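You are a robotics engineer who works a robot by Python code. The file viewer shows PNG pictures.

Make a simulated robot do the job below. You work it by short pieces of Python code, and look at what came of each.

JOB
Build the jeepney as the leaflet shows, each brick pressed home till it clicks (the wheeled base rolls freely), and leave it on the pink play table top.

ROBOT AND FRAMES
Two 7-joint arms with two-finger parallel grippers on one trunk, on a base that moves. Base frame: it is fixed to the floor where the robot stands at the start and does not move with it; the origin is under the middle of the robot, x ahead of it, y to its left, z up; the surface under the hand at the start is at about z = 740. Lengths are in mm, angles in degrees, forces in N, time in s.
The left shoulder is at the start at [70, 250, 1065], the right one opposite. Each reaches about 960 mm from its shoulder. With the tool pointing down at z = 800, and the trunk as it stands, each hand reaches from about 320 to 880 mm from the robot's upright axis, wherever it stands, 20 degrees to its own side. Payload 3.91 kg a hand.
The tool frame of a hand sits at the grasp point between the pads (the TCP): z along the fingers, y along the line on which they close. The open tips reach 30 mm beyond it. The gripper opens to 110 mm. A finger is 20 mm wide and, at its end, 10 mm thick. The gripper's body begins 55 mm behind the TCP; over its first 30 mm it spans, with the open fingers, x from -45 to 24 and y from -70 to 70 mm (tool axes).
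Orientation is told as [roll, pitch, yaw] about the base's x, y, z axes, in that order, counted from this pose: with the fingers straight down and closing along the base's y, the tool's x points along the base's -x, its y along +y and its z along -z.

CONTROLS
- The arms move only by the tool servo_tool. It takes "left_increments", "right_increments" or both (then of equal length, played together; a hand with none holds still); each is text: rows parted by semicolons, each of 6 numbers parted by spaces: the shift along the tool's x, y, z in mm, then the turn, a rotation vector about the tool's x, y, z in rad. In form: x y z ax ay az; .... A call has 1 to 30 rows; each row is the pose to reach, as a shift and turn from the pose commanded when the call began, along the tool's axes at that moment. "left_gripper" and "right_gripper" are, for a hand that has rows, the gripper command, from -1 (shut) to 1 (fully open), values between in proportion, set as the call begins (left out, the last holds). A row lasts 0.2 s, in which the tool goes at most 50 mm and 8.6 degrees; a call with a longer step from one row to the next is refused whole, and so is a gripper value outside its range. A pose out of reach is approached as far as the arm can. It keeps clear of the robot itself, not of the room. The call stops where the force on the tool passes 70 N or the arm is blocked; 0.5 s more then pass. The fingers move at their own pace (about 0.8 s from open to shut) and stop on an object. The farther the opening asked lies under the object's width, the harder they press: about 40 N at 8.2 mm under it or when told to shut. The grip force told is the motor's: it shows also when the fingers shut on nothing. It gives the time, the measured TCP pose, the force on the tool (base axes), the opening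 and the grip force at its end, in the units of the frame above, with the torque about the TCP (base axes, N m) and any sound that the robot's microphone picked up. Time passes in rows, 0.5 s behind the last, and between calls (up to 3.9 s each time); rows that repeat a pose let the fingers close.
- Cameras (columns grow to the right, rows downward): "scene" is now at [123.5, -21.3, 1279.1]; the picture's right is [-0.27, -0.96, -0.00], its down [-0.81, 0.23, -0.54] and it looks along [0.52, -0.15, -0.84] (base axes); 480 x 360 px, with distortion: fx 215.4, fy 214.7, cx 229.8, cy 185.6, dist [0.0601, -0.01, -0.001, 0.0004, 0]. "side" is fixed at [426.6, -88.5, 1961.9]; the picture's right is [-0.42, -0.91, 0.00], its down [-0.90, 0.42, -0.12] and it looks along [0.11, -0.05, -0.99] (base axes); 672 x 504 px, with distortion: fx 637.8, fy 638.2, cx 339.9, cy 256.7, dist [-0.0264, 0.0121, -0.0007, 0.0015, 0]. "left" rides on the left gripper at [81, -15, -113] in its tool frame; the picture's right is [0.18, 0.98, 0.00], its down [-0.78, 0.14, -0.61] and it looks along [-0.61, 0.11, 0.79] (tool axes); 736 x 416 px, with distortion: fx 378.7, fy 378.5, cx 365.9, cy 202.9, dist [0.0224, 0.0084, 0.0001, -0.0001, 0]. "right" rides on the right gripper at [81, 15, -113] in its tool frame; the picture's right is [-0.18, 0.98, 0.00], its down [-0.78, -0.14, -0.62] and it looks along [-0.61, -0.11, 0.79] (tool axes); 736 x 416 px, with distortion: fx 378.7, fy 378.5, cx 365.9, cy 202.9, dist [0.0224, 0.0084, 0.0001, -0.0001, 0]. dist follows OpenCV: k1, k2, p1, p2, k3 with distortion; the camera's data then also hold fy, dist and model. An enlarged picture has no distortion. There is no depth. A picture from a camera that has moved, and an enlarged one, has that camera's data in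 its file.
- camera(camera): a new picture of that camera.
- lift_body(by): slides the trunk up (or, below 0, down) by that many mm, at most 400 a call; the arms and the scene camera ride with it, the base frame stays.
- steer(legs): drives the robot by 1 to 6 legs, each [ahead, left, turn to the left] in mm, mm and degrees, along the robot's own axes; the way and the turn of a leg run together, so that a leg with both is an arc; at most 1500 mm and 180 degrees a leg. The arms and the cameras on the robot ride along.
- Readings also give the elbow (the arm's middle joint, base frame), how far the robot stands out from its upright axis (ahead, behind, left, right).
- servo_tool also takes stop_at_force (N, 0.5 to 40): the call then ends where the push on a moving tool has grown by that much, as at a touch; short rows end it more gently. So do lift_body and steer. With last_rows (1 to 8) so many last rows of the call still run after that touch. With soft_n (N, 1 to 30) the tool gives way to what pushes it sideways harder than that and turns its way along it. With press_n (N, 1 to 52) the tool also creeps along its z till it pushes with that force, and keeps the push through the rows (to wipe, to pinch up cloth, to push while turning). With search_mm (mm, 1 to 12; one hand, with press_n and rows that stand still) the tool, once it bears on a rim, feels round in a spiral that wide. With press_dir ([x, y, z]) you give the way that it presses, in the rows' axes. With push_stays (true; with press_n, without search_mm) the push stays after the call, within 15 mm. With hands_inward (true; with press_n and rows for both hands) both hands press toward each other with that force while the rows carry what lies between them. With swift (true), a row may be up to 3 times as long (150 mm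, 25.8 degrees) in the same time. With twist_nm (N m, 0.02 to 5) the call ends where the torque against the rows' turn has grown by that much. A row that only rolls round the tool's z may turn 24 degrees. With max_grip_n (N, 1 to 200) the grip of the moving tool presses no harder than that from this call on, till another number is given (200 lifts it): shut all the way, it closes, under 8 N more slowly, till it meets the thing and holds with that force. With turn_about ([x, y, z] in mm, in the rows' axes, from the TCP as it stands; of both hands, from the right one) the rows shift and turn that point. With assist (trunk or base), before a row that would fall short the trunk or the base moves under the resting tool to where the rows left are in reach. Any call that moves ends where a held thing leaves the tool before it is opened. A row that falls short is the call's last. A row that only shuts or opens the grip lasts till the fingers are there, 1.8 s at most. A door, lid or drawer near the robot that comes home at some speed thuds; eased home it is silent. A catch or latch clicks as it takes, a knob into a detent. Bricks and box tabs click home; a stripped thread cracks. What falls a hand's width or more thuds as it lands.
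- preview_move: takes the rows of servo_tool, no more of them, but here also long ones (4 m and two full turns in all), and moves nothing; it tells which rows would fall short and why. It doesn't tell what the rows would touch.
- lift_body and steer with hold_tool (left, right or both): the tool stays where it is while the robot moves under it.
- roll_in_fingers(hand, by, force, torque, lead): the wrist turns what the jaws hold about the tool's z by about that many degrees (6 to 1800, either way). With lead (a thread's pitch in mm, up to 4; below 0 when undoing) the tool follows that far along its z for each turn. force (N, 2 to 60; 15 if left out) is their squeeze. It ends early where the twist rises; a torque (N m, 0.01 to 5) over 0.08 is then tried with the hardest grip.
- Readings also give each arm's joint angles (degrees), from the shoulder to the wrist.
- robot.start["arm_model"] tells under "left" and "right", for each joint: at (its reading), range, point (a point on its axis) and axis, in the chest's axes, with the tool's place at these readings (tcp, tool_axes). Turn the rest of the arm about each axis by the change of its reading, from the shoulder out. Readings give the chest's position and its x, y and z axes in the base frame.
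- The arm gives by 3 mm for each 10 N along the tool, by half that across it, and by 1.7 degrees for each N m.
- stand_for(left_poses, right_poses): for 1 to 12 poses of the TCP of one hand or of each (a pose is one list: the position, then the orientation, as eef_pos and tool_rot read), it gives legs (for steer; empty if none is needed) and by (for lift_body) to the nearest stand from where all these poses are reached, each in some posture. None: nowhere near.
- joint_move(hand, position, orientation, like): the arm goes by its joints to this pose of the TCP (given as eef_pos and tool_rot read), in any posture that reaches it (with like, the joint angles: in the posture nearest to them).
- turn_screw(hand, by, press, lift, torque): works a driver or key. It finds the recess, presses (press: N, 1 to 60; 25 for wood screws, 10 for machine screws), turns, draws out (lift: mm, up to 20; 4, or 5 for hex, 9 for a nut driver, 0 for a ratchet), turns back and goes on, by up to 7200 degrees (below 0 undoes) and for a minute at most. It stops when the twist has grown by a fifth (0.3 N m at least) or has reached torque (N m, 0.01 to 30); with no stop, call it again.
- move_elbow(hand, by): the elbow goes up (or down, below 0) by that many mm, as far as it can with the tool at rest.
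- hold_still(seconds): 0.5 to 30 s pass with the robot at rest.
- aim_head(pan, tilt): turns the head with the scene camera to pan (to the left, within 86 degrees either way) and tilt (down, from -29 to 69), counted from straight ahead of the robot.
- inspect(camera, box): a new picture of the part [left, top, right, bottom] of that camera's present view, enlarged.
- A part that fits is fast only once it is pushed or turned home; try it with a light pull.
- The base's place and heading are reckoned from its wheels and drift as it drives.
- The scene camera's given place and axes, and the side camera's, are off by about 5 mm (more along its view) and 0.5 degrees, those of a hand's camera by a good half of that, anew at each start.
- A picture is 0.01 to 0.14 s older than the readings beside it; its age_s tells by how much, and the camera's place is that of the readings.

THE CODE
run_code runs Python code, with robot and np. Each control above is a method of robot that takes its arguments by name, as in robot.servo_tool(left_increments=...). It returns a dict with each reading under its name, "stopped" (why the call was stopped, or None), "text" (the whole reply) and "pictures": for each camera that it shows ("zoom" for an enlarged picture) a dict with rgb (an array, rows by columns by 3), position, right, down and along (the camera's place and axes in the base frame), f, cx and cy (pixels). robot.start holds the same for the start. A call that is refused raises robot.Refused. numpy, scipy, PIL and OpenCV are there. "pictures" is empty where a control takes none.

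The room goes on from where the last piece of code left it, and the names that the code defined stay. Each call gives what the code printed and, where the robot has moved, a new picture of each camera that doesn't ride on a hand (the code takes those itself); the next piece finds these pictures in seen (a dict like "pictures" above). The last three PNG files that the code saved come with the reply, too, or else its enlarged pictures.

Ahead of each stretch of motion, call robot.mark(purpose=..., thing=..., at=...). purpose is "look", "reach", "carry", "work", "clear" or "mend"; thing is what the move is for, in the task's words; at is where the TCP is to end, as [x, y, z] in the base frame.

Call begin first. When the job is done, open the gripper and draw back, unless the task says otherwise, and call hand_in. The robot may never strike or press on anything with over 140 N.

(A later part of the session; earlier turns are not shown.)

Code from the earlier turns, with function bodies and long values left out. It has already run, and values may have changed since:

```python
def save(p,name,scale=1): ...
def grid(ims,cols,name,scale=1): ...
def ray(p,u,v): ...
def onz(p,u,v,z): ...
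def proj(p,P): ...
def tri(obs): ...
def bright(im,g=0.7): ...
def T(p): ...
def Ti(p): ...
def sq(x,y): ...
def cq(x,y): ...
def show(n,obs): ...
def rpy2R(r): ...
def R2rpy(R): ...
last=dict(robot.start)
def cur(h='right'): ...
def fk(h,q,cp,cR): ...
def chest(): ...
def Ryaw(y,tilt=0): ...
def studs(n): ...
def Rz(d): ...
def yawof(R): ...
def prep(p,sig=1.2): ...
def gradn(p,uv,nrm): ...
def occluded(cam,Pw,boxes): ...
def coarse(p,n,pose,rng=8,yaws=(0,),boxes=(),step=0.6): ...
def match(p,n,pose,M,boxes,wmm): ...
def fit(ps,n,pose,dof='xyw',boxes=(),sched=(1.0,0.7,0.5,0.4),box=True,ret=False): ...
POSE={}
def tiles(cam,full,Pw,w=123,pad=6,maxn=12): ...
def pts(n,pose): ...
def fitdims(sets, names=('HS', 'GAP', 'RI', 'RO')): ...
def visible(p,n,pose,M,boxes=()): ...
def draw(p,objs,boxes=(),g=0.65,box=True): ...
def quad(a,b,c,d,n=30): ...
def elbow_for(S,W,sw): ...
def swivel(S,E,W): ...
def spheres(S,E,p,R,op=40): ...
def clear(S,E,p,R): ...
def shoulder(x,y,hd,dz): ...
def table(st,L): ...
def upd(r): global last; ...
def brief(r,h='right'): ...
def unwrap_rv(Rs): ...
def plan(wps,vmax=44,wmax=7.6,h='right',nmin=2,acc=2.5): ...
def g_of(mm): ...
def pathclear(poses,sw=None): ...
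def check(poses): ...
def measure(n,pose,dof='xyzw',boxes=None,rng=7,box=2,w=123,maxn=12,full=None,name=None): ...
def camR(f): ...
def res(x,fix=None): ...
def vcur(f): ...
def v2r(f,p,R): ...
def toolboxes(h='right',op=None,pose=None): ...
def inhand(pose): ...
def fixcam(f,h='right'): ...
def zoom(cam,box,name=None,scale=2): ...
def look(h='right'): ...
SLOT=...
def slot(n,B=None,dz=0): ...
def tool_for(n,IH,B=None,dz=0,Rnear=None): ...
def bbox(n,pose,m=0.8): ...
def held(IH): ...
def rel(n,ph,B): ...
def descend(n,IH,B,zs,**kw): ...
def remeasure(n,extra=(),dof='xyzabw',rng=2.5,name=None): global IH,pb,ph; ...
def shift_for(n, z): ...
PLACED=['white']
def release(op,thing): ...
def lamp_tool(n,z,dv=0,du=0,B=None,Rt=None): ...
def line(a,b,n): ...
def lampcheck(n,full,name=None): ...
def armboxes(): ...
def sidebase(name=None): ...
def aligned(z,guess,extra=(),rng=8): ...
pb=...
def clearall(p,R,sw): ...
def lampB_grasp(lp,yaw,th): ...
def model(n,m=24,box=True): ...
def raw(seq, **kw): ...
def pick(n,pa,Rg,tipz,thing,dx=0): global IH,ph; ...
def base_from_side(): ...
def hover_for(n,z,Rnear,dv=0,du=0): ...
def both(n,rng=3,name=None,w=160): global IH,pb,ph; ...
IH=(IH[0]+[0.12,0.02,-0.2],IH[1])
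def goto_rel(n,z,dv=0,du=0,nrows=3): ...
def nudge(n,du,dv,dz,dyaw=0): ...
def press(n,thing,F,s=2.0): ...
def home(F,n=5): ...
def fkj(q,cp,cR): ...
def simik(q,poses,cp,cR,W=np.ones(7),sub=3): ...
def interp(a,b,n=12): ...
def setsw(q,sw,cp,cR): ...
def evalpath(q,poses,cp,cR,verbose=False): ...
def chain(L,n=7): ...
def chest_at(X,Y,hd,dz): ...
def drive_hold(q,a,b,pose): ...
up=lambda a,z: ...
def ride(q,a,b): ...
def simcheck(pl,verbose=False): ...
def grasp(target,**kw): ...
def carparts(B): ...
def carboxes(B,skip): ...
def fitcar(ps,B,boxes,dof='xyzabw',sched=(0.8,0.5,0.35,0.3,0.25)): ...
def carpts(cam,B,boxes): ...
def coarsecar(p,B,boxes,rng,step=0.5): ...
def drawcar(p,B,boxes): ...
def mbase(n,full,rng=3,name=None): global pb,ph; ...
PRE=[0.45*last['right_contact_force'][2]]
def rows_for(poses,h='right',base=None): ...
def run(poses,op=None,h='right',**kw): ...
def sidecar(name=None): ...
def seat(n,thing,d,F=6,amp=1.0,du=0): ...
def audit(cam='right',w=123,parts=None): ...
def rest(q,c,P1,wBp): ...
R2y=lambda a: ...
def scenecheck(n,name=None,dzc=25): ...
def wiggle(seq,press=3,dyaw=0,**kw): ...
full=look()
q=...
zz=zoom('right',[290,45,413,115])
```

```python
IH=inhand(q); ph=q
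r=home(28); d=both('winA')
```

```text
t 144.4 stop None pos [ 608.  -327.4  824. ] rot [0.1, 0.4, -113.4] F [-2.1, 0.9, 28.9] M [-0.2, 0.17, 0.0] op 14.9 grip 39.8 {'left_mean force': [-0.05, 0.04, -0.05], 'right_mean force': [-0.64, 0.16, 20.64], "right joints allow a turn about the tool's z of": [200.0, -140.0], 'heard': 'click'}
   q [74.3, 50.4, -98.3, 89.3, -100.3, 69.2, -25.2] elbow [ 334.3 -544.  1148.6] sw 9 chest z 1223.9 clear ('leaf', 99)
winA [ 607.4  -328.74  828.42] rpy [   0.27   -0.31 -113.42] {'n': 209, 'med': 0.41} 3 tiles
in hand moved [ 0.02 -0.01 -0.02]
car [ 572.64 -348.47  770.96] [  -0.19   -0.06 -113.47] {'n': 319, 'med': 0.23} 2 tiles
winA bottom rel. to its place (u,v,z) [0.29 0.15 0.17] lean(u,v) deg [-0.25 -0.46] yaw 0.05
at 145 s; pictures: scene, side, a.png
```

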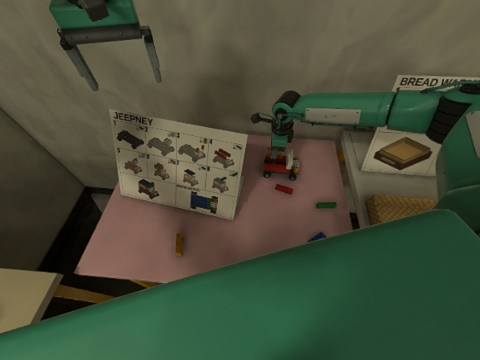

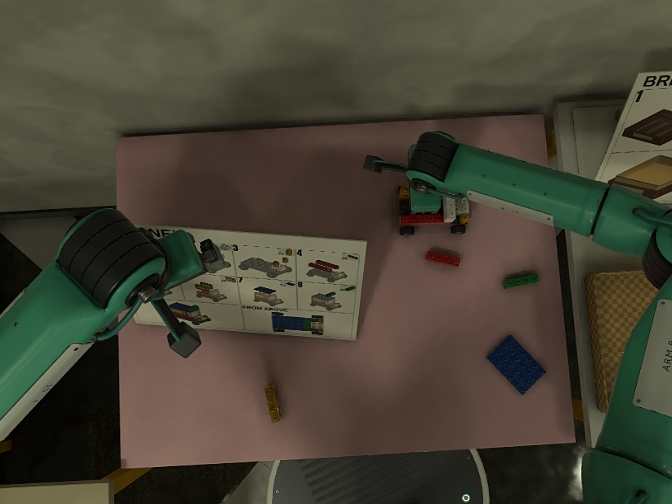

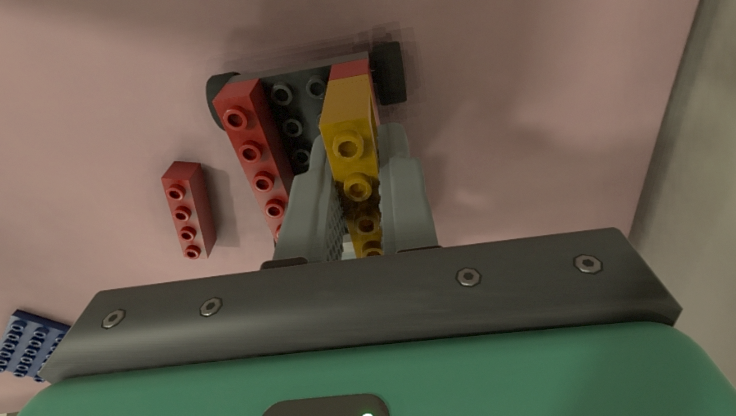

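```python
PLACED.append('winA'); PRE[0]=0.42*last['right_contact_force'][2]
release(31,'yellow side window')
Rg=Ryaw(-11.5); hov=(POSE['winB'][0]+[0.5,3.5,48],Rg); p,R=cur()
pl=plan([(p+[0,0,52],R),(Ti([560,-135,886]),Ryaw(-100)),(Ti([400,-70,868]),Ryaw(-62)),(Ti([325,120,848]),Ryaw(-22)),hov],vmax=44); simcheck(pl,True)
```

```text
op 31.0 F [0.1, -0.9, -0.1] None
[687.26 -79.46 839.15] elbow [ 514.84 -385.65 1151.14] sw 8 ('wall', 98) [  76.   51.  -98.   91. -100.   71.  -25.]
[687.26 -79.46 869.6 ] elbow [ 513.89 -391.69 1163.71] sw 7 ('wall', 98) [ 78.  52. -97.  93. -98.  74. -24.]
[656.01 -93.39 883.09] elbow [ 500.75 -416.19 1171.9 ] sw 7 ('leaf', 82) [ 79.  56. -97. 100. -99.  75. -24.]
[ 616.26 -110.95  884.95] elbow [ 483.23 -442.31 1175.95] sw 7 ('leaf', 52) [  79.   61.  -98.  109. -101.   75.  -24.]
[ 576.35 -128.22  885.87] elbow [ 464.4  -466.04 1179.5 ] sw 8 ('leaf', 47) [  78.   65.  -99.  116. -104.   74.  -25.]
[ 535.3  -140.19  885.27] elbow [ 447.72 -484.18 1181.74] sw 8 ('leaf', 67) [  78.   69. -101.  123. -106.   74.  -27.]
[ 495.45 -136.15  882.25] elbow [ 444.3  -487.23 1179.3 ] sw 8 ('leaf', 90) [  77.   69. -102.  129. -110.   74.  -29.]
[ 459.6  -123.44  878.28] elbow [ 451.59 -478.86 1172.88] sw 8 ('leaf', 104) [  75.   68. -104.  134. -113.   75.  -30.]
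[ 429.22 -105.11  873.99] elbow [ 466.74 -460.23 1163.04] sw 7 ('leaf', 95) [  74.   64. -105.  137. -117.   76.  -30.]
[406.7  -82.25 869.8 ] elbow [ 486.17 -432.4  1151.5 ] sw 6 ('leaf', 91) [  74.   59. -106.  138. -119.   77.  -31.]
[394.07 -55.15 866.19] elbow [ 505.99 -397.98 1141.36] sw 4 ('leaf', 76) [  73.   53. -106.  137. -119.   78.  -33.]
[381.96 -24.75 863.22] elbow [ 523.82 -357.89 1131.99] sw 3 ('leaf', 66) [  73.   46. -107.  136. -119.   79.  -35.]
[368.78   8.48 860.37] elbow [ 537.92 -313.02 1123.43] sw 1 ('leaf', 75) [  73.   40. -107.  134. -119.   80.  -38.]
[354.49  44.66 857.16] elbow [ 546.96 -264.44 1115.86] sw -0 ('leaf', 91) [  74.   32. -107.  131. -118.   81.  -42.]
[338.99  84.14 852.97] elbow [ 549.87 -213.27 1109.13] sw -2 ('leaf', 108) [  73.   25. -107.  127. -117.   81.  -46.]
[323.42 124.34 847.27] elbow [ 546.24 -164.31 1103.02] sw -3 ('leaf', 107) [  73.   18. -106.  122. -115.   81.  -50.]
[315.36 165.88 837.66] elbow [ 537.82 -122.07 1097.59] sw -3 ('leaf', 90) [  73.   12. -106.  116. -114.   80.  -55.]
[313.03 195.11 829.49] elbow [ 529.92  -95.94 1093.9 ] sw -3 ('leaf', 81) [  72.    8. -106.  111. -113.   80.  -59.]
[312.01 207.61 825.9 ] elbow [ 525.98  -85.09 1092.25] sw -3 ('leaf', 78) [  72.    6. -106.  109. -113.   79.  -61.]
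19 rows; sim (('leaf', 47), 6, -3) [  72.    6. -106.  109. -113.   79.  -61.] every row is in reach
at 146 s; pictures: scene, side
```

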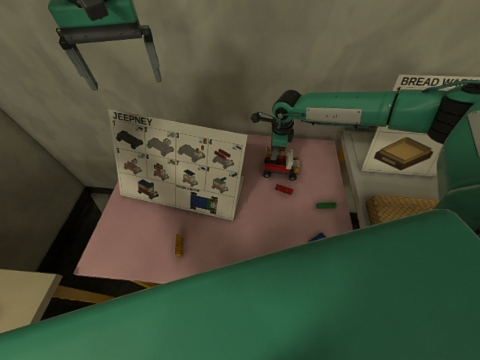

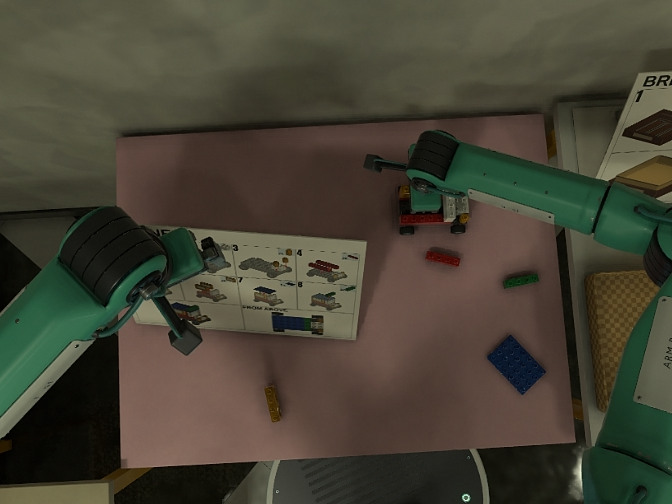

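```python
def liftplan(dz,wps,**kw):
    p,R=cur(); pl=plan([(p+[0,0,dz*0.8],R),(p+[0,0,dz]+0.06*(wps[0][0]-p),R)]+wps,**kw); return pl
pl=liftplan(66,[(Ti([560,-135,890]),Ryaw(-100)),(Ti([400,-70,868]),Ryaw(-62)),(Ti([325,120,848]),Ryaw(-22)),hov],vmax=44); print(np.array([T(x[0]) for x in pl[:5]]),pathclear(pl,5))
pl=pl[:2]+[(cur()[0]+[0,0,58],cur()[1])]+pl[2:]
robot.mark(purpose='reach',thing='second yellow side window',at=[float(x) for x in hov[0]])
r=run(pl,op=38)
full=look(); save(bright(full),'a.png')
pa,ts=measure('winB',POSE['winB'],dof='xyzw',full=full,rng=8,w=140,name='b.png'); print(pa[0]-POSE['winB'][0])
```

```text
[[ 687.26  -79.46  838.61]
 [ 687.26  -79.46  867.81]
 [ 669.75  -87.14  895.8 ]
 [ 631.66 -104.07  894.38]
 [ 593.52 -120.85  892.37]] ('leaf', 45)
t 151.4 stop None pos [363.6  73.  822.2] rot [-0.2, 0.1, -11.3] F [0.0, 0.6, 0.2] M [-0.01, 0.01, 0.01] op 38.1 grip 0.1 {"right joints allow a turn about the tool's z of": [260.0, -120.0]}
   q [71.1, 6.9, -106.5, 109.3, -114.3, 79.7, -61.3] elbow [ 450.7 -278.3 1088.5] sw -4 chest z 1224.8 clear ('leaf', 81)
   miss [-3.2 -3.9 -3.7] rot [-0.18  0.14  0.2 ]
winB [367.08  75.77 777.85] rpy [  0.     0.   168.72] {'n': 349, 'med': 0.5} 3 tiles
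[ 0.78  2.38 -0.05]
at 151 s; pictures: scene, side, a.png, b.png
```

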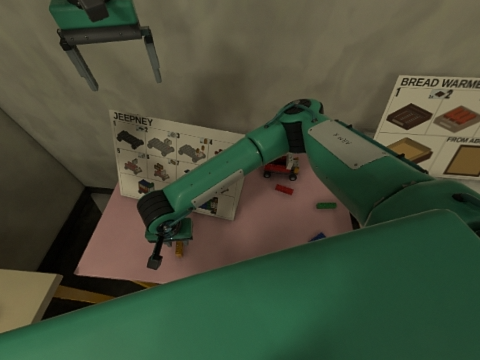

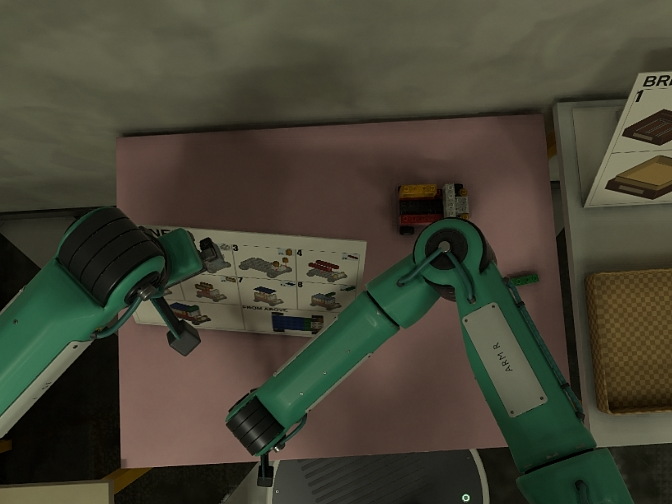

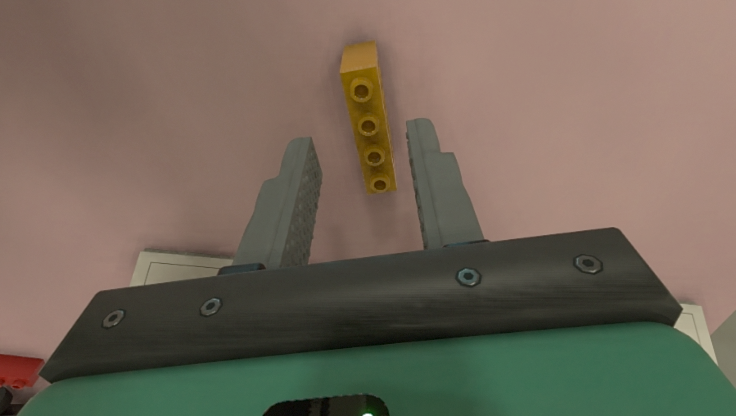

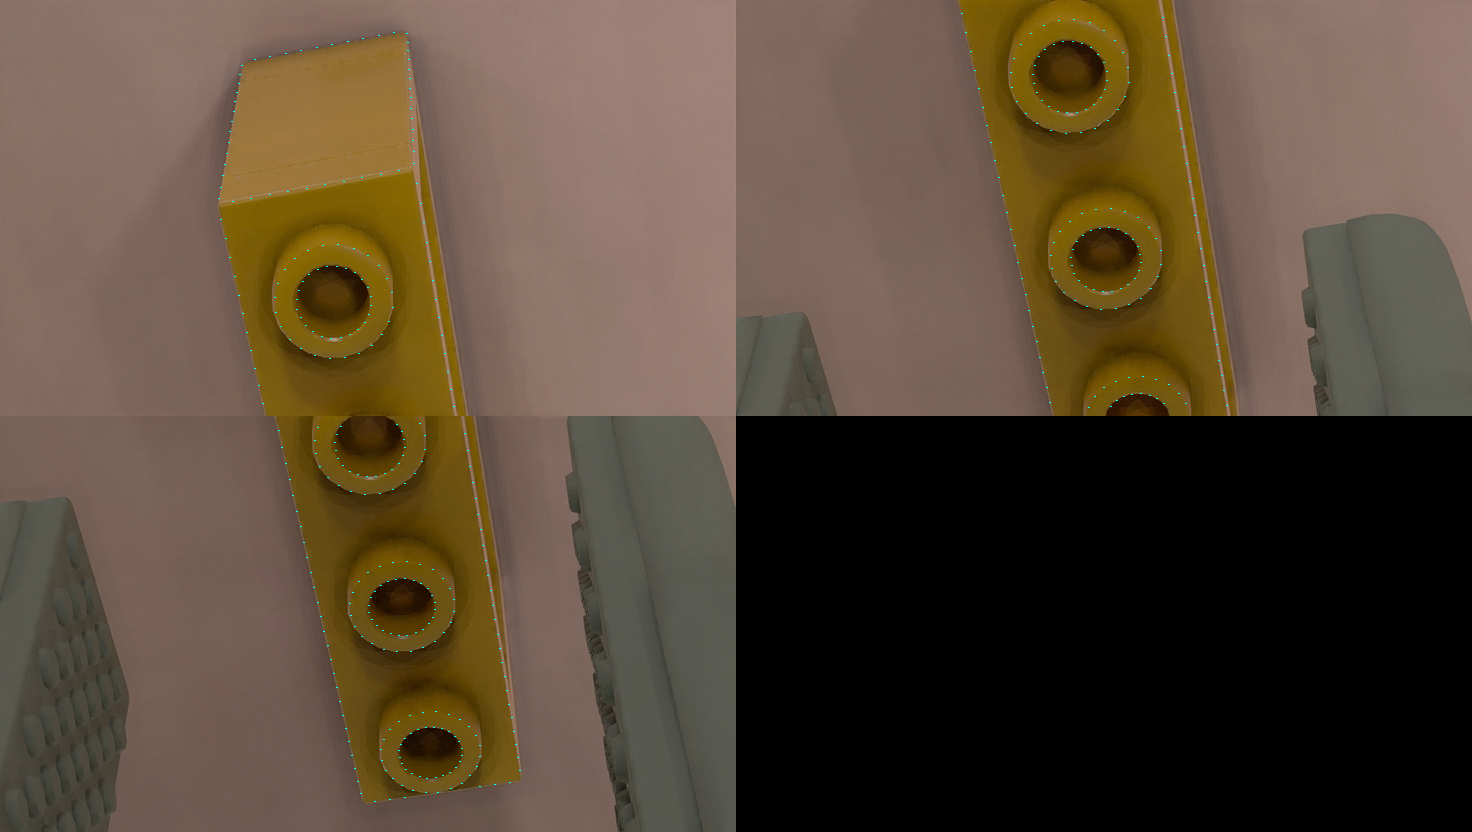

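```python
pick('winB',pa,Ryaw(yawof(pa[1])-180),5.0,'second yellow side window')
z=sidecar('c.png'); POSE['base']=base_from_side(); print(POSE['base'][0])
h1=hover_for('winB',47,Ryaw(-113),-1,-2); h2=hover_for('winB',8.5,Ryaw(-113),0,0); print(h2[0],R2rpy(h2[1]))
p,R=cur()
pl=plan([(p+Ti([0,-6,40]),R),(Ti([330,110,836]),Ryaw(-28)),(Ti([400,-75,856]),Ryaw(-66)),(Ti([545,-135,884]),Ryaw(-103)),h1],vmax=44)+line(h1,h2,4); simcheck(pl,True)
```

```text
t 152.8 stop None pos [366.3  75.9 775.4] rot [0.1, 0.2, -11.4] F [0.2, -0.5, -0.8] M [0.01, 0.01, -0.06] op 38.1 grip 0.0 {"right joints allow a turn about the tool's z of": [270.0, -120.0]}
   q [67.5, 6.2, -109.5, 104.3, -118.0, 75.8, -63.2] elbow [ 441.6 -274.3 1066.8] sw -4 chest z 1224.8 clear ('leaf', 74)
   miss [-0.78  0.13  0.95] rot [ 0.14  0.18 -0.12]
t 153.5 stop None pos [366.6  76.2 775.8] rot [0.1, -0.2, -11.3] F [-0.7, 0.6, -0.7] M [0.01, 0.01, 0.0] op 14.7 grip 39.7 {'left_mean force': [-0.1, 0.23, 0.09], 'right_mean force': [0.32, 0.19, 0.1], "right joints allow a turn about the tool's z of": [270.0, -120.0]}
   q [67.6, 6.0, -109.6, 104.3, -118.3, 76.0, -62.8] elbow [ 440.9 -273.1 1066.6] sw -4 chest z 1224.8 clear ('leaf', 75)
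winB [366.38  76.2  778.82] rpy [ -0.22   0.28 168.62] {'n': 198, 'med': 0.4} 3 tiles
in hand [ 0.2  -0.04 -3.02] [ -0.12   0.08 179.92] tips above bottom 5.4
side: car moved (u,v) [-2.51  0.59] yaw -0.05 total [8.84 7.06] {'n': 1440, 'med': 0.22}
[ 571.38 -350.78  772.  ]
[ 562.01 -312.07  834.88] [  -0.12    0.08 -113.32]
[311.97 206.33 788.64] elbow [ 517.01  -87.92 1071.85] sw -4 ('leaf', 73) [  69.    6. -109.  106. -117.   77.  -63.]
[312.17 199.53 817.46] elbow [ 524.84  -93.28 1087.05] sw -4 ('leaf', 79) [  71.    7. -107.  109. -115.   79.  -61.]
[317.91 160.21 829.33] elbow [ 535.51 -130.94 1091.09] sw -4 ('leaf', 91) [  71.   13. -107.  116. -116.   80.  -54.]
[326.15 122.44 834.3 ] elbow [ 541.4  -171.37 1092.45] sw -4 ('leaf', 106) [  71.   19. -107.  121. -118.   81.  -47.]
[339.16  84.62 839.46] elbow [ 543.82 -216.81 1097.  ] sw -3 ('leaf', 101) [  71.   25. -107.  126. -119.   81.  -42.]
[353.66  45.34 843.62] elbow [ 540.76 -266.69 1103.96] sw -2 ('leaf', 83) [  71.   33. -107.  130. -120.   81.  -38.]
[368.33   6.43 847.04] elbow [ 531.19 -317.59 1113.23] sw 0 ('leaf', 67) [  71.   40. -107.  133. -121.   80.  -35.]
[382.34 -30.06 850.3 ] elbow [ 515.77 -365.41 1124.32] sw 2 ('leaf', 62) [  70.   48. -107.  135. -122.   79.  -32.]
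[394.88 -62.11 853.98] elbow [ 496.93 -406.26 1136.01] sw 4 ('leaf', 80) [  70.   54. -106.  136. -122.   77.  -30.]
[407.3  -88.12 858.75] elbow [ 478.01 -438.21 1147.52] sw 6 ('leaf', 90) [  71.   60. -106.  137. -121.   76.  -28.]
[ 428.45 -109.32  865.  ] elbow [ 460.44 -463.23 1160.13] sw 7 ('leaf', 98) [  72.   65. -104.  136. -119.   75.  -26.]
[ 456.42 -126.02  871.79] elbow [ 446.93 -480.03 1170.94] sw 8 ('leaf', 110) [  73.   68. -103.  133. -115.   74.  -26.]
[ 489.39 -137.15  878.27] elbow [ 440.49 -487.66 1178.18] sw 9 ('leaf', 89) [  74.   70. -101.  129. -111.   74.  -25.]
[ 526.44 -139.53  883.15] elbow [ 444.24 -484.43 1180.92] sw 8 ('leaf', 67) [  75.   69.  -99.  124. -108.   74.  -23.]
[ 565.85 -125.69  883.15] elbow [ 461.63 -465.59 1177.76] sw 7 ('leaf', 44) [  76.   65.  -98.  117. -105.   74.  -20.]
[ 602.87 -104.56  879.06] elbow [ 482.07 -439.47 1172.1 ] sw 7 ('leaf', 43) [  76.   61.  -97.  110. -103.   75.  -18.]
[626.98 -87.14 875.2 ] elbow [ 496.03 -418.48 1167.51] sw 6 ('leaf', 57) [  76.   57.  -97.  105. -102.   75.  -18.]
[636.77 -79.01 873.38] elbow [ 501.79 -408.83 1165.43] sw 6 ('leaf', 65) [  76.   55.  -96.  102. -101.   75.  -18.]
[636.91 -79.31 867.75] elbow [ 501.9  -408.02 1163.25] sw 6 ('leaf', 67) [  76.   55.  -97.  102. -102.   74.  -18.]
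[637.24 -80.03 854.13] elbow [ 502.17 -405.94 1157.93] sw 7 ('leaf', 72) [  75.   55.  -97.  101. -103.   73.  -18.]
[637.58 -80.74 840.52] elbow [ 502.45 -403.65 1152.51] sw 7 ('leaf', 70) [  74.   54.  -98.  100. -103.   71.  -18.]
[637.72 -81.04 834.88] elbow [ 502.56 -402.64 1150.24] sw 8 ('leaf', 70) [  73.   54.  -98.  100. -104.   71.  -18.]
22 rows; sim (('leaf', 43), 7, 8) [  73.   54.  -98.  100. -104.   71.  -18.] every row is in reach
at 154 s; pictures: scene, side, a.png, b.png, c.png
```

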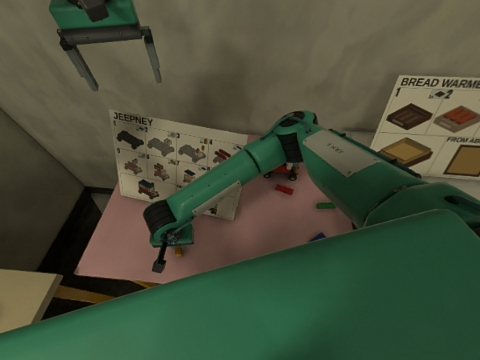

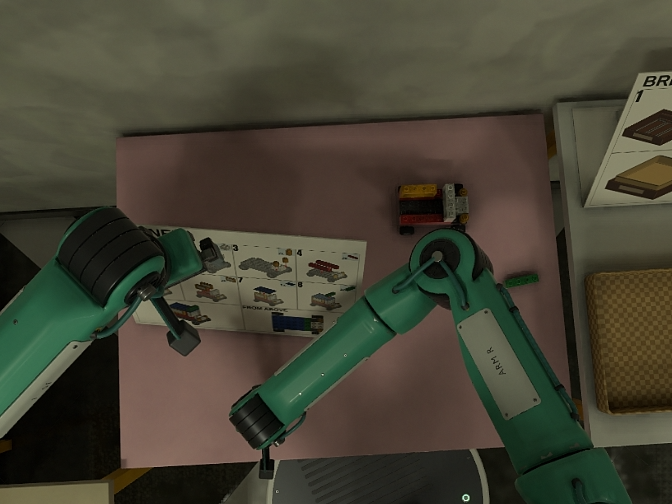

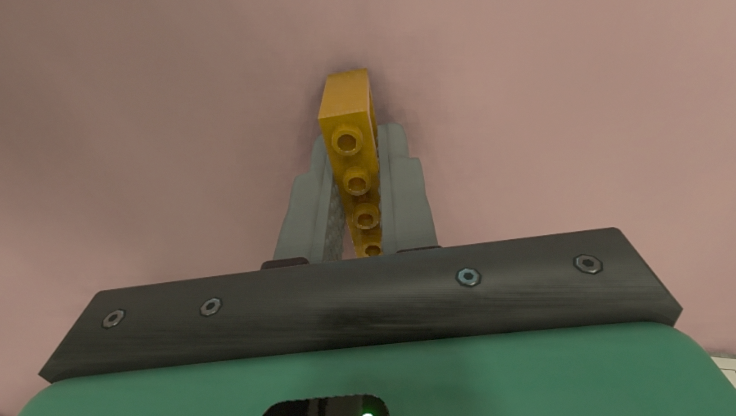

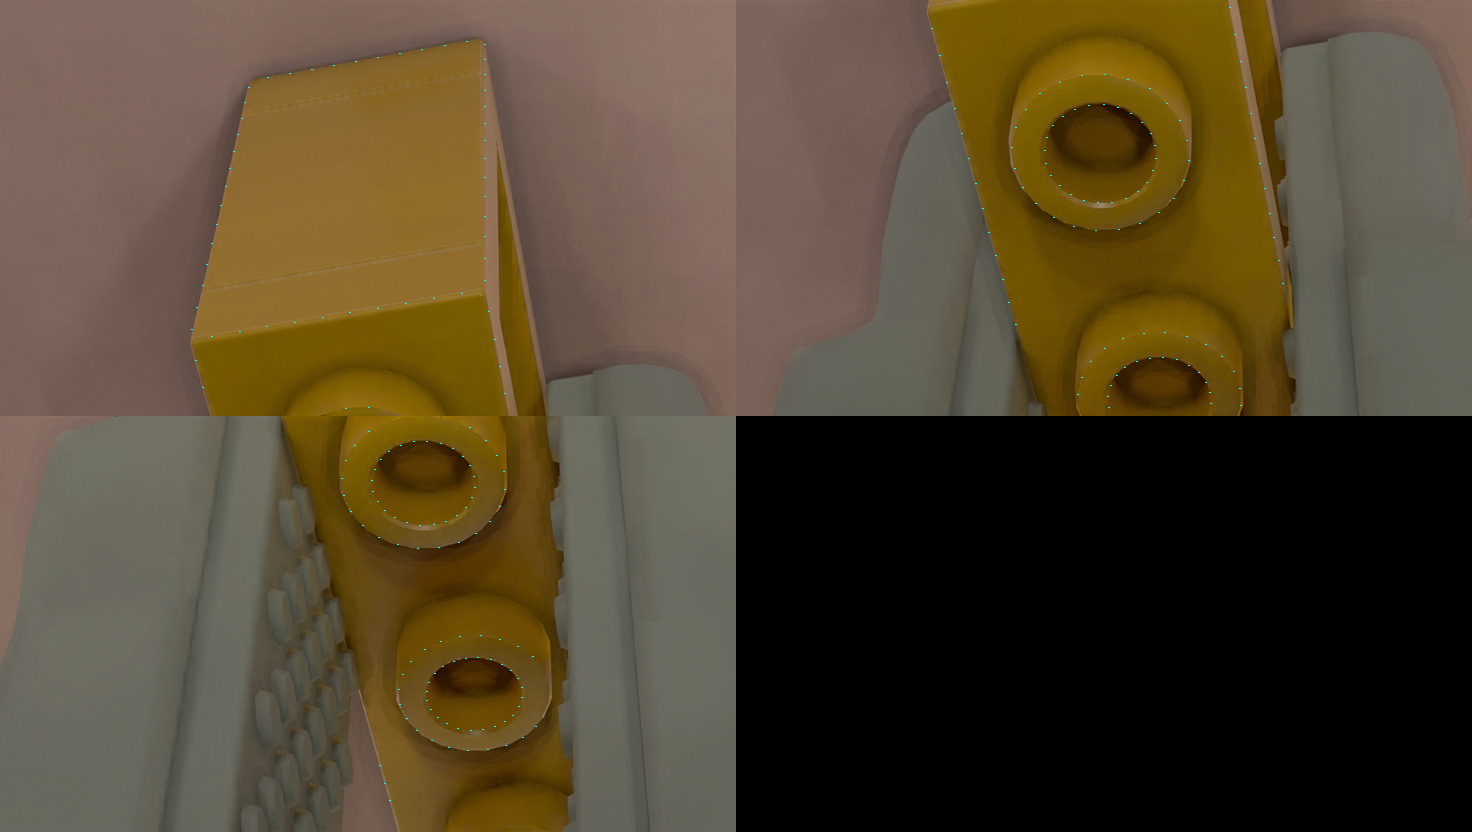

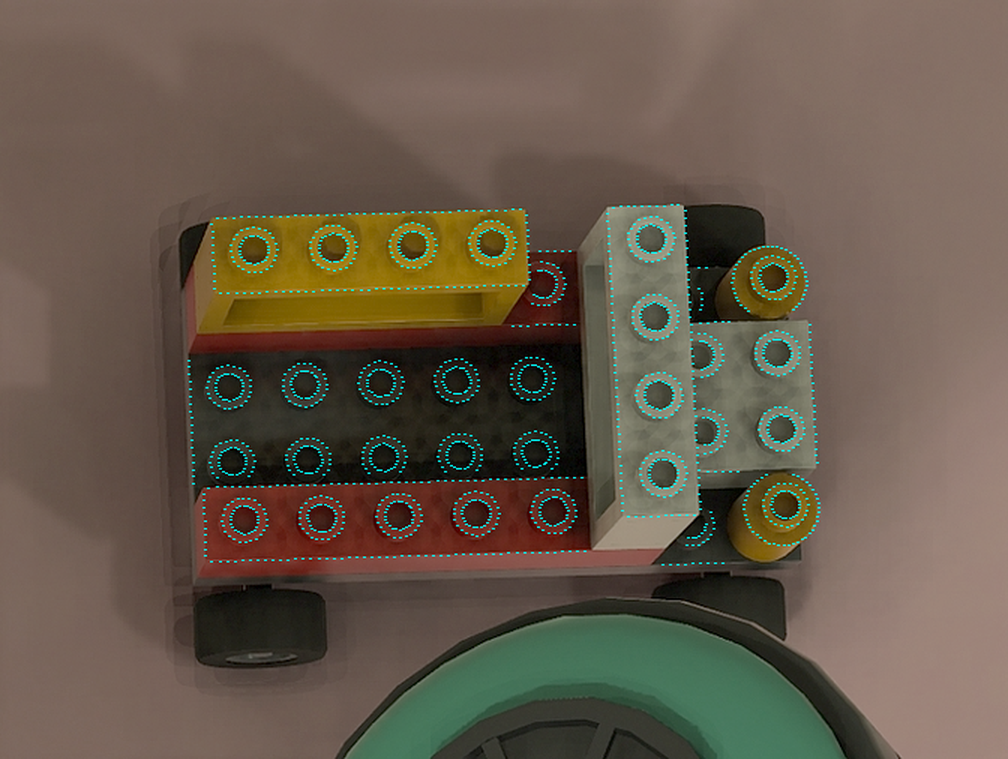

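```python
robot.mark(purpose='carry',thing='second yellow side window',at=[float(x) for x in h2[0]])
r=run(pl)
def both(n,rng=3,name=None):
    global IH,ph,pb
    full=look(); save(bright(full),'a.png'); pl_=[bbox(k,slot(k)) for k in PLACED if SLOT[k][2]>=SLOT[n][2]-1]
    ph,ts=measure(n,held(IH),dof='xyzabw',rng=0,full=full,boxes=pl_)
    ph,info=fit(ts,n,ph,'xyzabw',toolboxes()+pl_,sched=(0.6,0.4,0.3,0.25),box=2)
    print('in hand moved',inhand(ph)[0]-IH[0],info); IH=inhand(ph)
    return mbase(n,full,rng,name)
d=both('winB',5,'b.png'); scenecheck('winB')
```

```text
t 159.1 stop None pos [ 560.  -311.   834.8] rot [-0.5, 0.2, -113.3] F [-0.4, -0.8, 0.7] M [0.01, -0.01, 0.0] op 14.7 grip 40.5 {"right joints allow a turn about the tool's z of": [190.0, -150.0]}
   q [73.7, 54.2, -97.7, 100.1, -103.4, 71.2, -17.9] elbow [ 313.  -562.8 1146.7] sw 7 chest z 1221.1 clear ('leaf', 70)
   miss [-2.01  1.07 -0.08] rot [0.26 0.3  0.02]
winB [ 560.14 -310.7   837.99] rpy [ 0.23 -0.08 66.66] {'n': 193, 'med': 0.46} 3 tiles
in hand moved [ 0.14  0.02 -0.17] {'n': 195, 'med': 0.46}
car [ 572.03 -348.93  772.82] [  -0.16    0.05 -113.29] {'n': 1131, 'med': 0.34} 6 tiles
winB bottom rel. to its place (u,v,z) [ 1.51 -2.24  7.67] lean(u,v) deg [0.03 0.04] yaw -0.05
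scene cam minus hand cam (u,v) [-0.37 -0.17] {'n': 96, 'med': 0.25} car {'n': 363, 'med': 0.2} [ 3.34 -4.01  0.64] [-0.23  0.25  0.54]
at 159 s; pictures: scene, side, a.png, b.png
```

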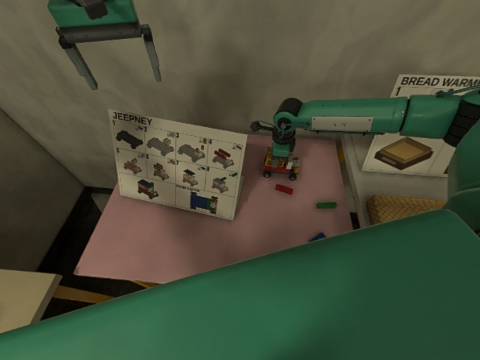

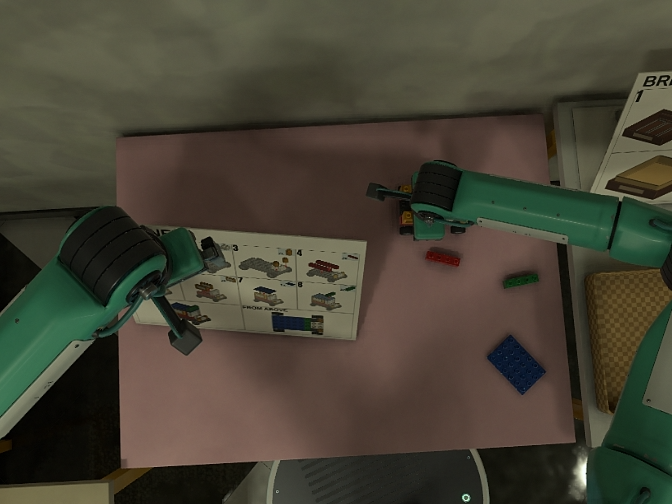

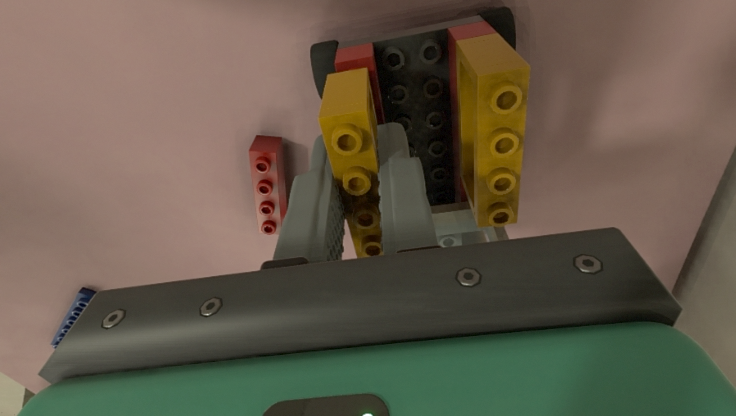

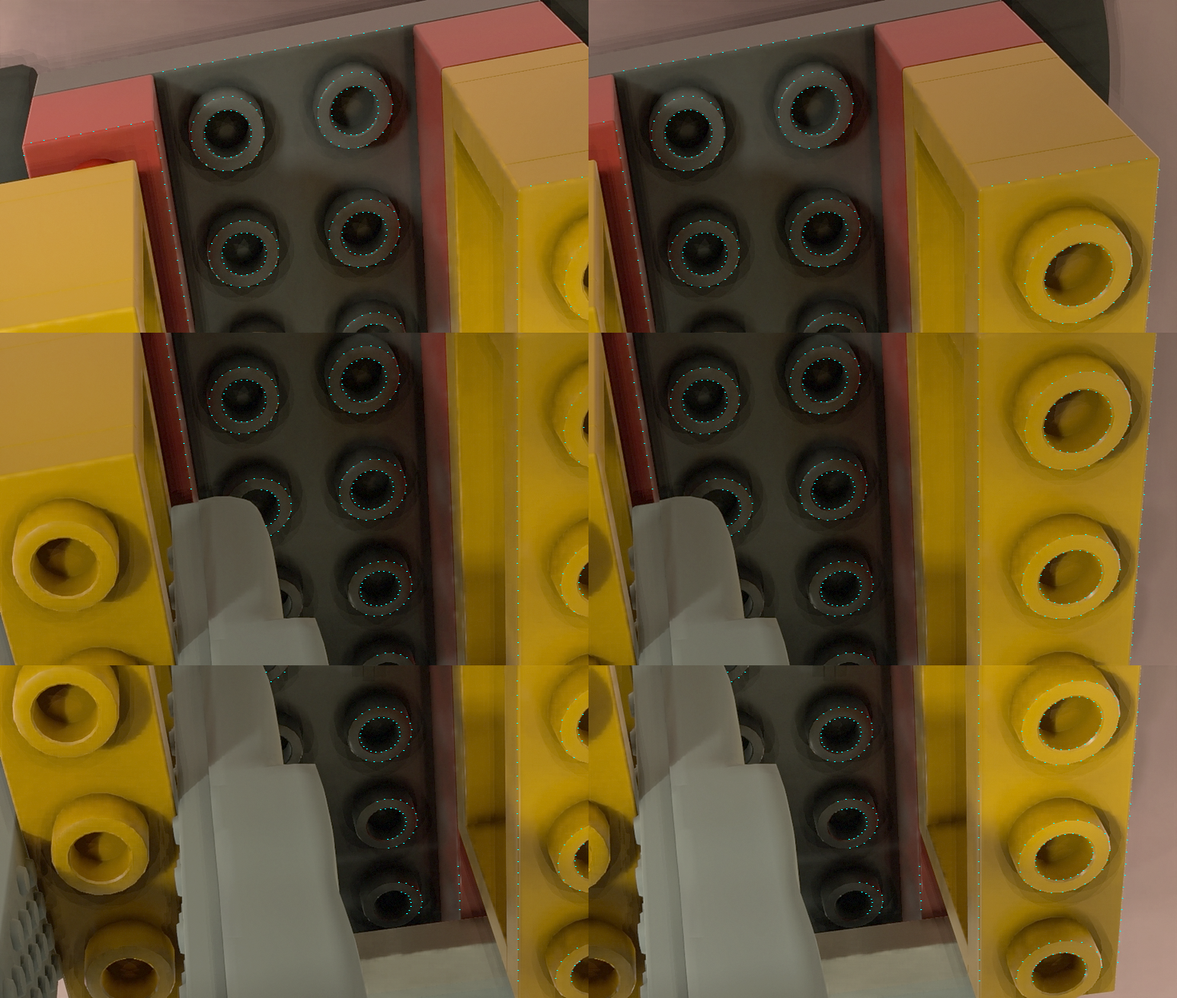

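```python
d=goto_rel('winB',5.0,-0.2,0.45)
```

```text
t 160.0 stop None pos [ 564.4 -312.2  830.1] rot [-0.5, 0.2, -113.3] F [-0.2, 0.0, -0.7] M [0.0, 0.01, 0.02] op 14.7 grip 40.0 {"right joints allow a turn about the tool's z of": [190.0, -150.0]}
   q [73.5, 53.8, -97.7, 99.2, -103.3, 70.9, -18.4] elbow [ 314.4 -562.3 1149.8] sw 8 chest z 1221.1 clear ('leaf', 71)
   miss [ 2.12 -1.4  -2.03] rot [ 0.05  0.02 -0.05]
car [ 573.1  -349.67  771.3 ] [  -0.11    0.06 -113.27] {'n': 922, 'med': 0.35} 6 tiles
winB bottom rel. to its place (u,v,z) [0.6  1.04 4.51] lean(u,v) deg [0.02 0.09] yaw -0.07
at 160 s; pictures: scene, side, a.png
```

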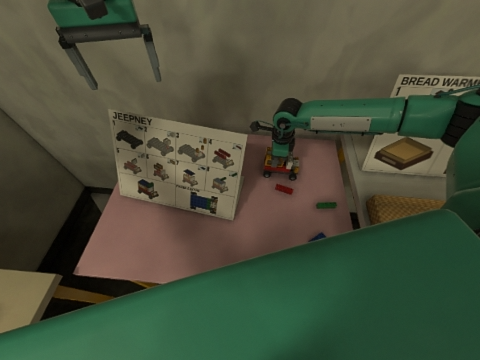

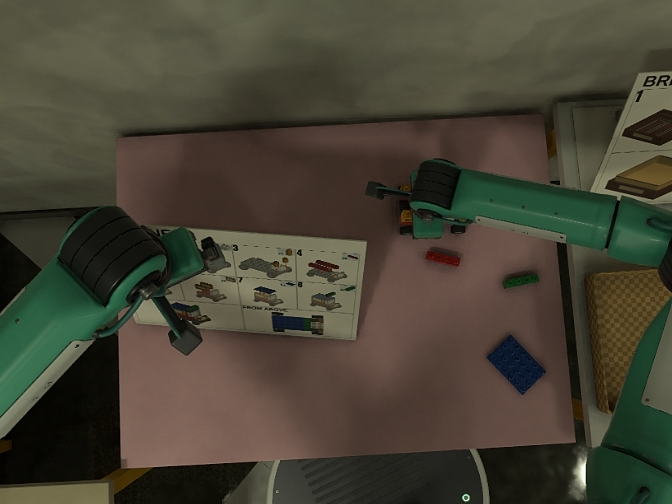

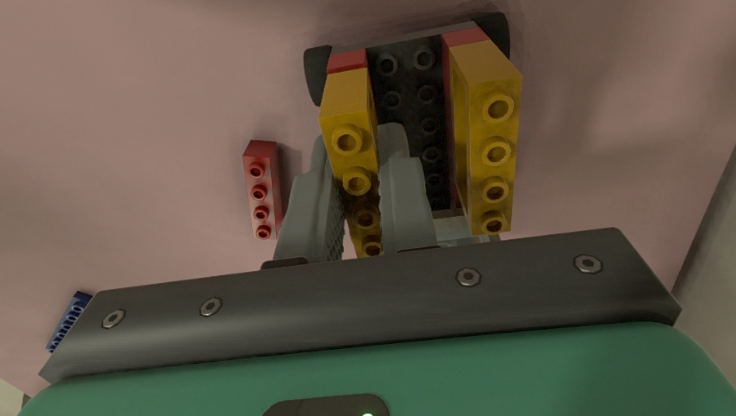

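```python
robot.mark(purpose='work',thing='second yellow side window',at=[float(x) for x in shift_for('winB',0)[0]])
r=wiggle([(-0.15,-0.6),(-0.15,-1.1),(-0.15,-1.6),(-0.15,-2.1),(-0.15,-1.6),(-0.15,-1.1)],5,push_stays=True)
d=both('winB')
```

```text
t 161.5 stop None pos [ 562.4 -311.3  828.6] rot [-0.3, 0.2, -113.5] F [-0.2, 0.2, 2.9] M [0.0, -0.02, -0.04] op 14.7 grip 40.1 {'right_still pressing with': 5, "right joints allow a turn about the tool's z of": [190.0, -150.0]}
   q [73.3, 53.7, -97.7, 99.2, -103.6, 70.7, -18.1] elbow [ 316.5 -557.9 1146.1] sw 8 chest z 1221.1 clear ('leaf', 69)
winB [ 562.52 -310.99  831.79] rpy [-0.03 -0.08 66.41] {'n': 195, 'med': 0.43} 3 tiles
in hand moved [-0.01 -0.02  0.01] {'n': 198, 'med': 0.44}
car [ 571.63 -349.54  771.43] [  -0.      0.06 -113.65] {'n': 924, 'med': 0.38} 6 tiles
winB bottom rel. to its place (u,v,z) [0.28 0.17 2.91] lean(u,v) deg [0.02 0.02] yaw 0.06
at 162 s; pictures: scene, side, a.png
```

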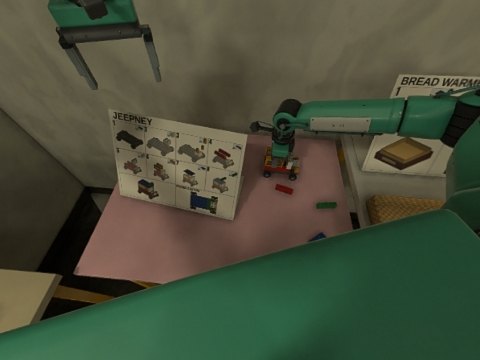

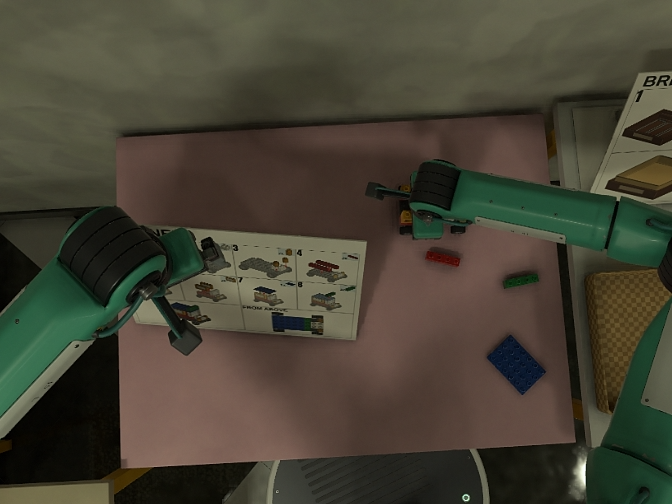

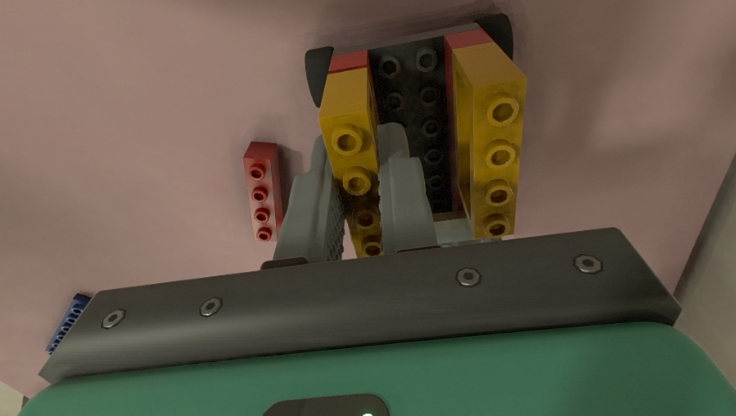

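```python
r=home(28); d=both('winB')
```

```text
t 162.8 stop None pos [ 565.  -309.3  826.1] rot [-0.2, 0.1, -113.5] F [-0.4, 0.9, 28.7] M [-0.2, 0.25, -0.08] op 14.7 grip 40.2 {'left_mean force': [-0.22, -0.08, 0.09], 'right_mean force': [-0.86, 0.41, 18.87], "right joints allow a turn about the tool's z of": [190.0, -150.0], 'heard': 'click'}
   q [72.8, 53.0, -97.6, 98.2, -103.8, 70.6, -18.3] elbow [ 316.9 -555.2 1144.2] sw 7 chest z 1221.6 clear ('leaf', 67)
winB [ 565.12 -308.96  829.3 ] rpy [-0.07  0.14 66.34] {'n': 200, 'med': 0.42} 3 tiles
in hand moved [ 0.01 -0.01  0.01] {'n': 203, 'med': 0.4}
car [ 574.17 -347.56  772.14] [  -0.05    0.17 -113.72] {'n': 1142, 'med': 0.39} 6 tiles
winB bottom rel. to its place (u,v,z) [ 0.35  0.16 -0.38] lean(u,v) deg [-0.3  -0.04] yaw 0.06
at 163 s; pictures: scene, side, a.png
```

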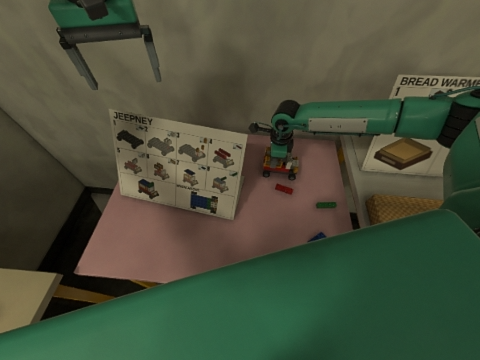

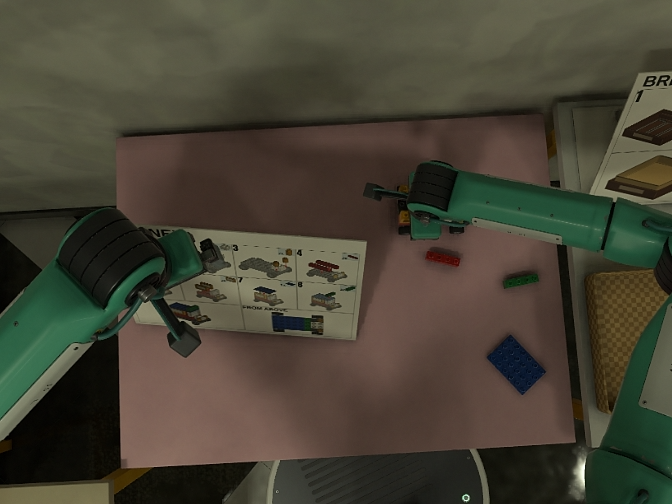

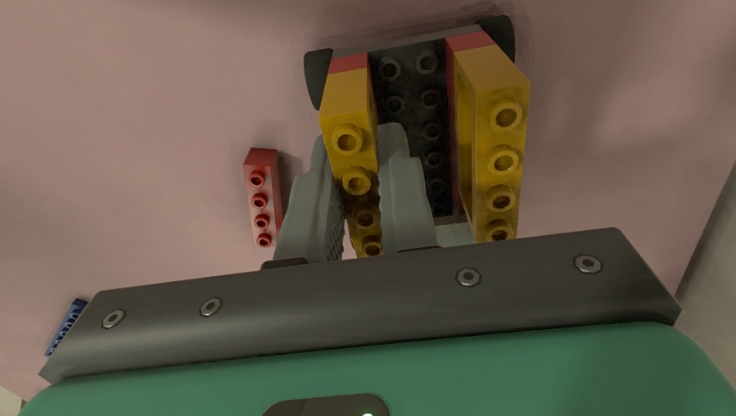

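```python
PLACED.append('winB'); PRE[0]=0.42*last['right_contact_force'][2]
release(28,'second yellow side window')
POSE['blue']=(np.array([237.0,-367.5,745.8]),Rz(-162.3))
Rg=Ryaw(-162.3); hov=(POSE['blue'][0]+[0,0,55],Rg); p,R=cur()
pl=[(p+[0,0,z],R) for z in(14,38,56)]
_cur=cur
def plan_from(start,wps,**kw):
    global cur
    cur=lambda h='right':start
    try: return plan(wps,**kw)
    finally: cur=_cur
pl2=plan_from(pl[-1],[(Ti([545,-165,884]),Ryaw(-128)),(hov[0]+Ti([25,10,35]),Ryaw(-158)),hov],vmax=40)
simcheck(pl+pl2,True)
```

```text
op 27.6 F [-0.6, 1.0, -0.8] None
[638.51 -76.88 840.5 ] elbow [ 503.3  -401.5  1147.48] sw 7 ('leaf', 69) [  74.   54.  -97.  100. -103.   72.  -18.]
[638.51 -76.88 864.5 ] elbow [ 502.54 -406.01 1157.15] sw 6 ('leaf', 70) [  76.   55.  -96.  101. -101.   74.  -18.]
[638.51 -76.88 882.5 ] elbow [ 501.95 -408.99 1164.2 ] sw 5 ('leaf', 66) [  77.   55.  -95.  102. -100.   76.  -18.]
[631.49 -85.21 882.84] elbow [ 496.62 -417.8  1165.42] sw 5 ('leaf', 63) [  77.   57.  -96.  104. -101.   76.  -17.]
[ 614.9  -104.47  883.42] elbow [ 483.32 -437.77 1168.36] sw 6 ('leaf', 60) [  77.   60.  -96.  108. -101.   76.  -14.]
[ 589.91 -130.83  883.86] elbow [ 462.48 -464.57 1172.77] sw 7 ('leaf', 67) [  76.   65.  -96.  113. -103.   75.   -9.]
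[ 562.15 -154.21  883.99] elbow [ 440.3  -488.62 1177.36] sw 8 ('leaf', 83) [  75.   70.  -97.  119. -105.   75.   -3.]
[ 530.87 -172.6   883.52] elbow [ 418.5  -508.79 1181.72] sw 9 ('leaf', 101) [  74.   74.  -97.  124. -107.   74.    3.]
[ 498.8  -189.16  879.52] elbow [ 396.88 -526.02 1185.72] sw 10 ('leaf', 123) [  72.   78.  -99.  129. -110.   73.   10.]
[ 466.88 -204.9   872.26] elbow [ 375.71 -540.69 1189.95] sw 12 ('basket', 136) [  70.   82. -100.  133. -113.   71.   18.]
[ 435.34 -219.78  862.11] elbow [ 356.04 -552.63 1194.57] sw 15 ('basket', 115) [  67.   85. -102.  137. -118.   69.   26.]
[ 404.49 -233.6   848.84] elbow [ 339.59 -561.47 1199.04] sw 19 ('basket', 94) [  64.   88. -105.  140. -124.   66.   34.]
[ 375.6  -245.58  830.66] elbow [ 329.96 -566.15 1201.03] sw 24 ('basket', 74) [  60.   89. -108.  141. -131.   63.   42.]
[ 361.74 -251.12  810.14] elbow [ 333.18 -564.38 1196.19] sw 28 ('basket', 62) [  58.   88. -111.  140. -136.   60.   47.]
[ 356.53 -253.2   800.8 ] elbow [ 335.6  -563.03 1193.18] sw 30 ('basket', 58) [  57.   87. -112.  140. -139.   59.   49.]
15 rows; sim (('basket', 58), 3, 30) [  57.   87. -112.  140. -139.   59.   49.] every row is in reach
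at 165 s; pictures: scene, side
```

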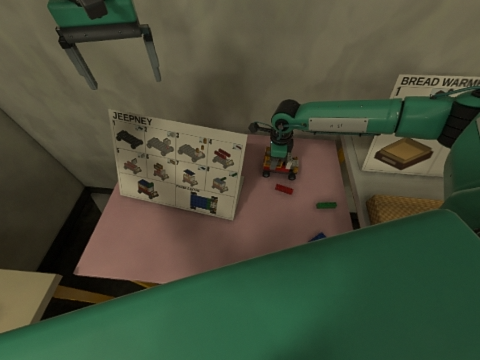

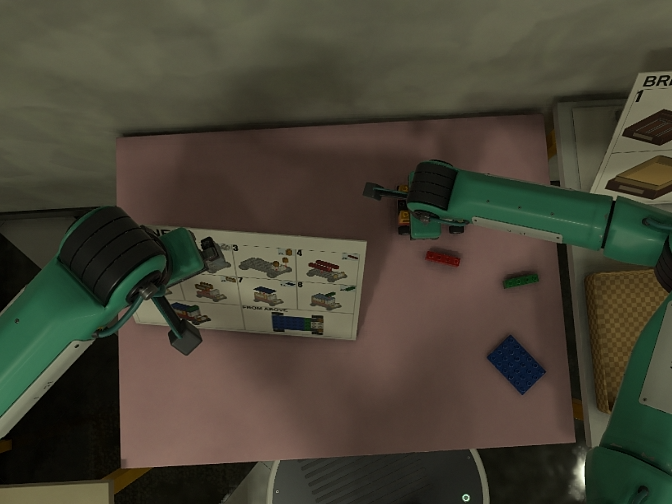

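```python
robot.mark(purpose='clear',thing='second yellow side window',at=[float(x) for x in pl[-1][0]])
r=run(pl)
pl2=plan([(Ti([550,-160,876]),Ryaw(-128)),(Ti([410,-235,822]),Ryaw(-155)),hov],vmax=40); simcheck(pl2)
robot.mark(purpose='reach',thing='blue roof plate',at=[float(x) for x in hov[0]])
r=run(pl2,op=86)
full=look(); save(bright(full),'a.png')
pa,ts=measure('blue',POSE['blue'],dof='xyzabw',full=full,rng=7,w=170,name='b.png'); print(pa[0]-POSE['blue'][0])
z=sidecar('c.png')
```

```text
t 165.7 stop None pos [ 561.4 -310.4  883.8] rot [-0.4, 0.2, -113.5] F [0.0, 0.3, 0.0] M [0.0, 0.0, -0.01] op 27.6 grip 0.0 {"right joints allow a turn about the tool's z of": [190.0, -150.0]}
   q [77.0, 55.9, -95.0, 103.2, -100.7, 76.4, -17.6] elbow [ 309.8 -568.  1165.2] sw 5 chest z 1223.1 clear ('leaf', 64)
   miss [-2.9 -1.9  1.3] rot [-0.04 -0.09 -0.  ]
11 rows; sim (('basket', 58), 4, 30) [  55.   87. -110.  140. -139.   59.   49.] every row is in reach
t 168.8 stop None pos [ 237.8 -369.   797.5] rot [-0.1, 0.2, -162.0] F [0.0, 0.2, -0.5] M [0.01, -0.02, -0.01] op 85.9 grip 0.0 {"right joints allow a turn about the tool's z of": [120.0, -220.0]}
   q [50.7, 87.0, -106.7, 139.1, -139.8, 58.7, 49.2] elbow [ 102.4 -645.4 1192. ] sw 30 chest z 1223.9 clear ('basket', 57)
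   miss [ 0.8 -1.5 -3.3] rot [ 0.16 -0.16  0.3 ]
blue [ 238.71 -367.85  745.96] rpy [  -0.     -0.19 -162.16] {'n': 2510, 'med': 0.22} 6 tiles
[ 1.71 -0.35  0.16]
side: car moved (u,v) [-2.8   0.22] yaw -0.35 total [10.16  9.54] {'n': 1217, 'med': 0.21}
at 169 s; pictures: scene, side, a.png, b.png, c.png
```

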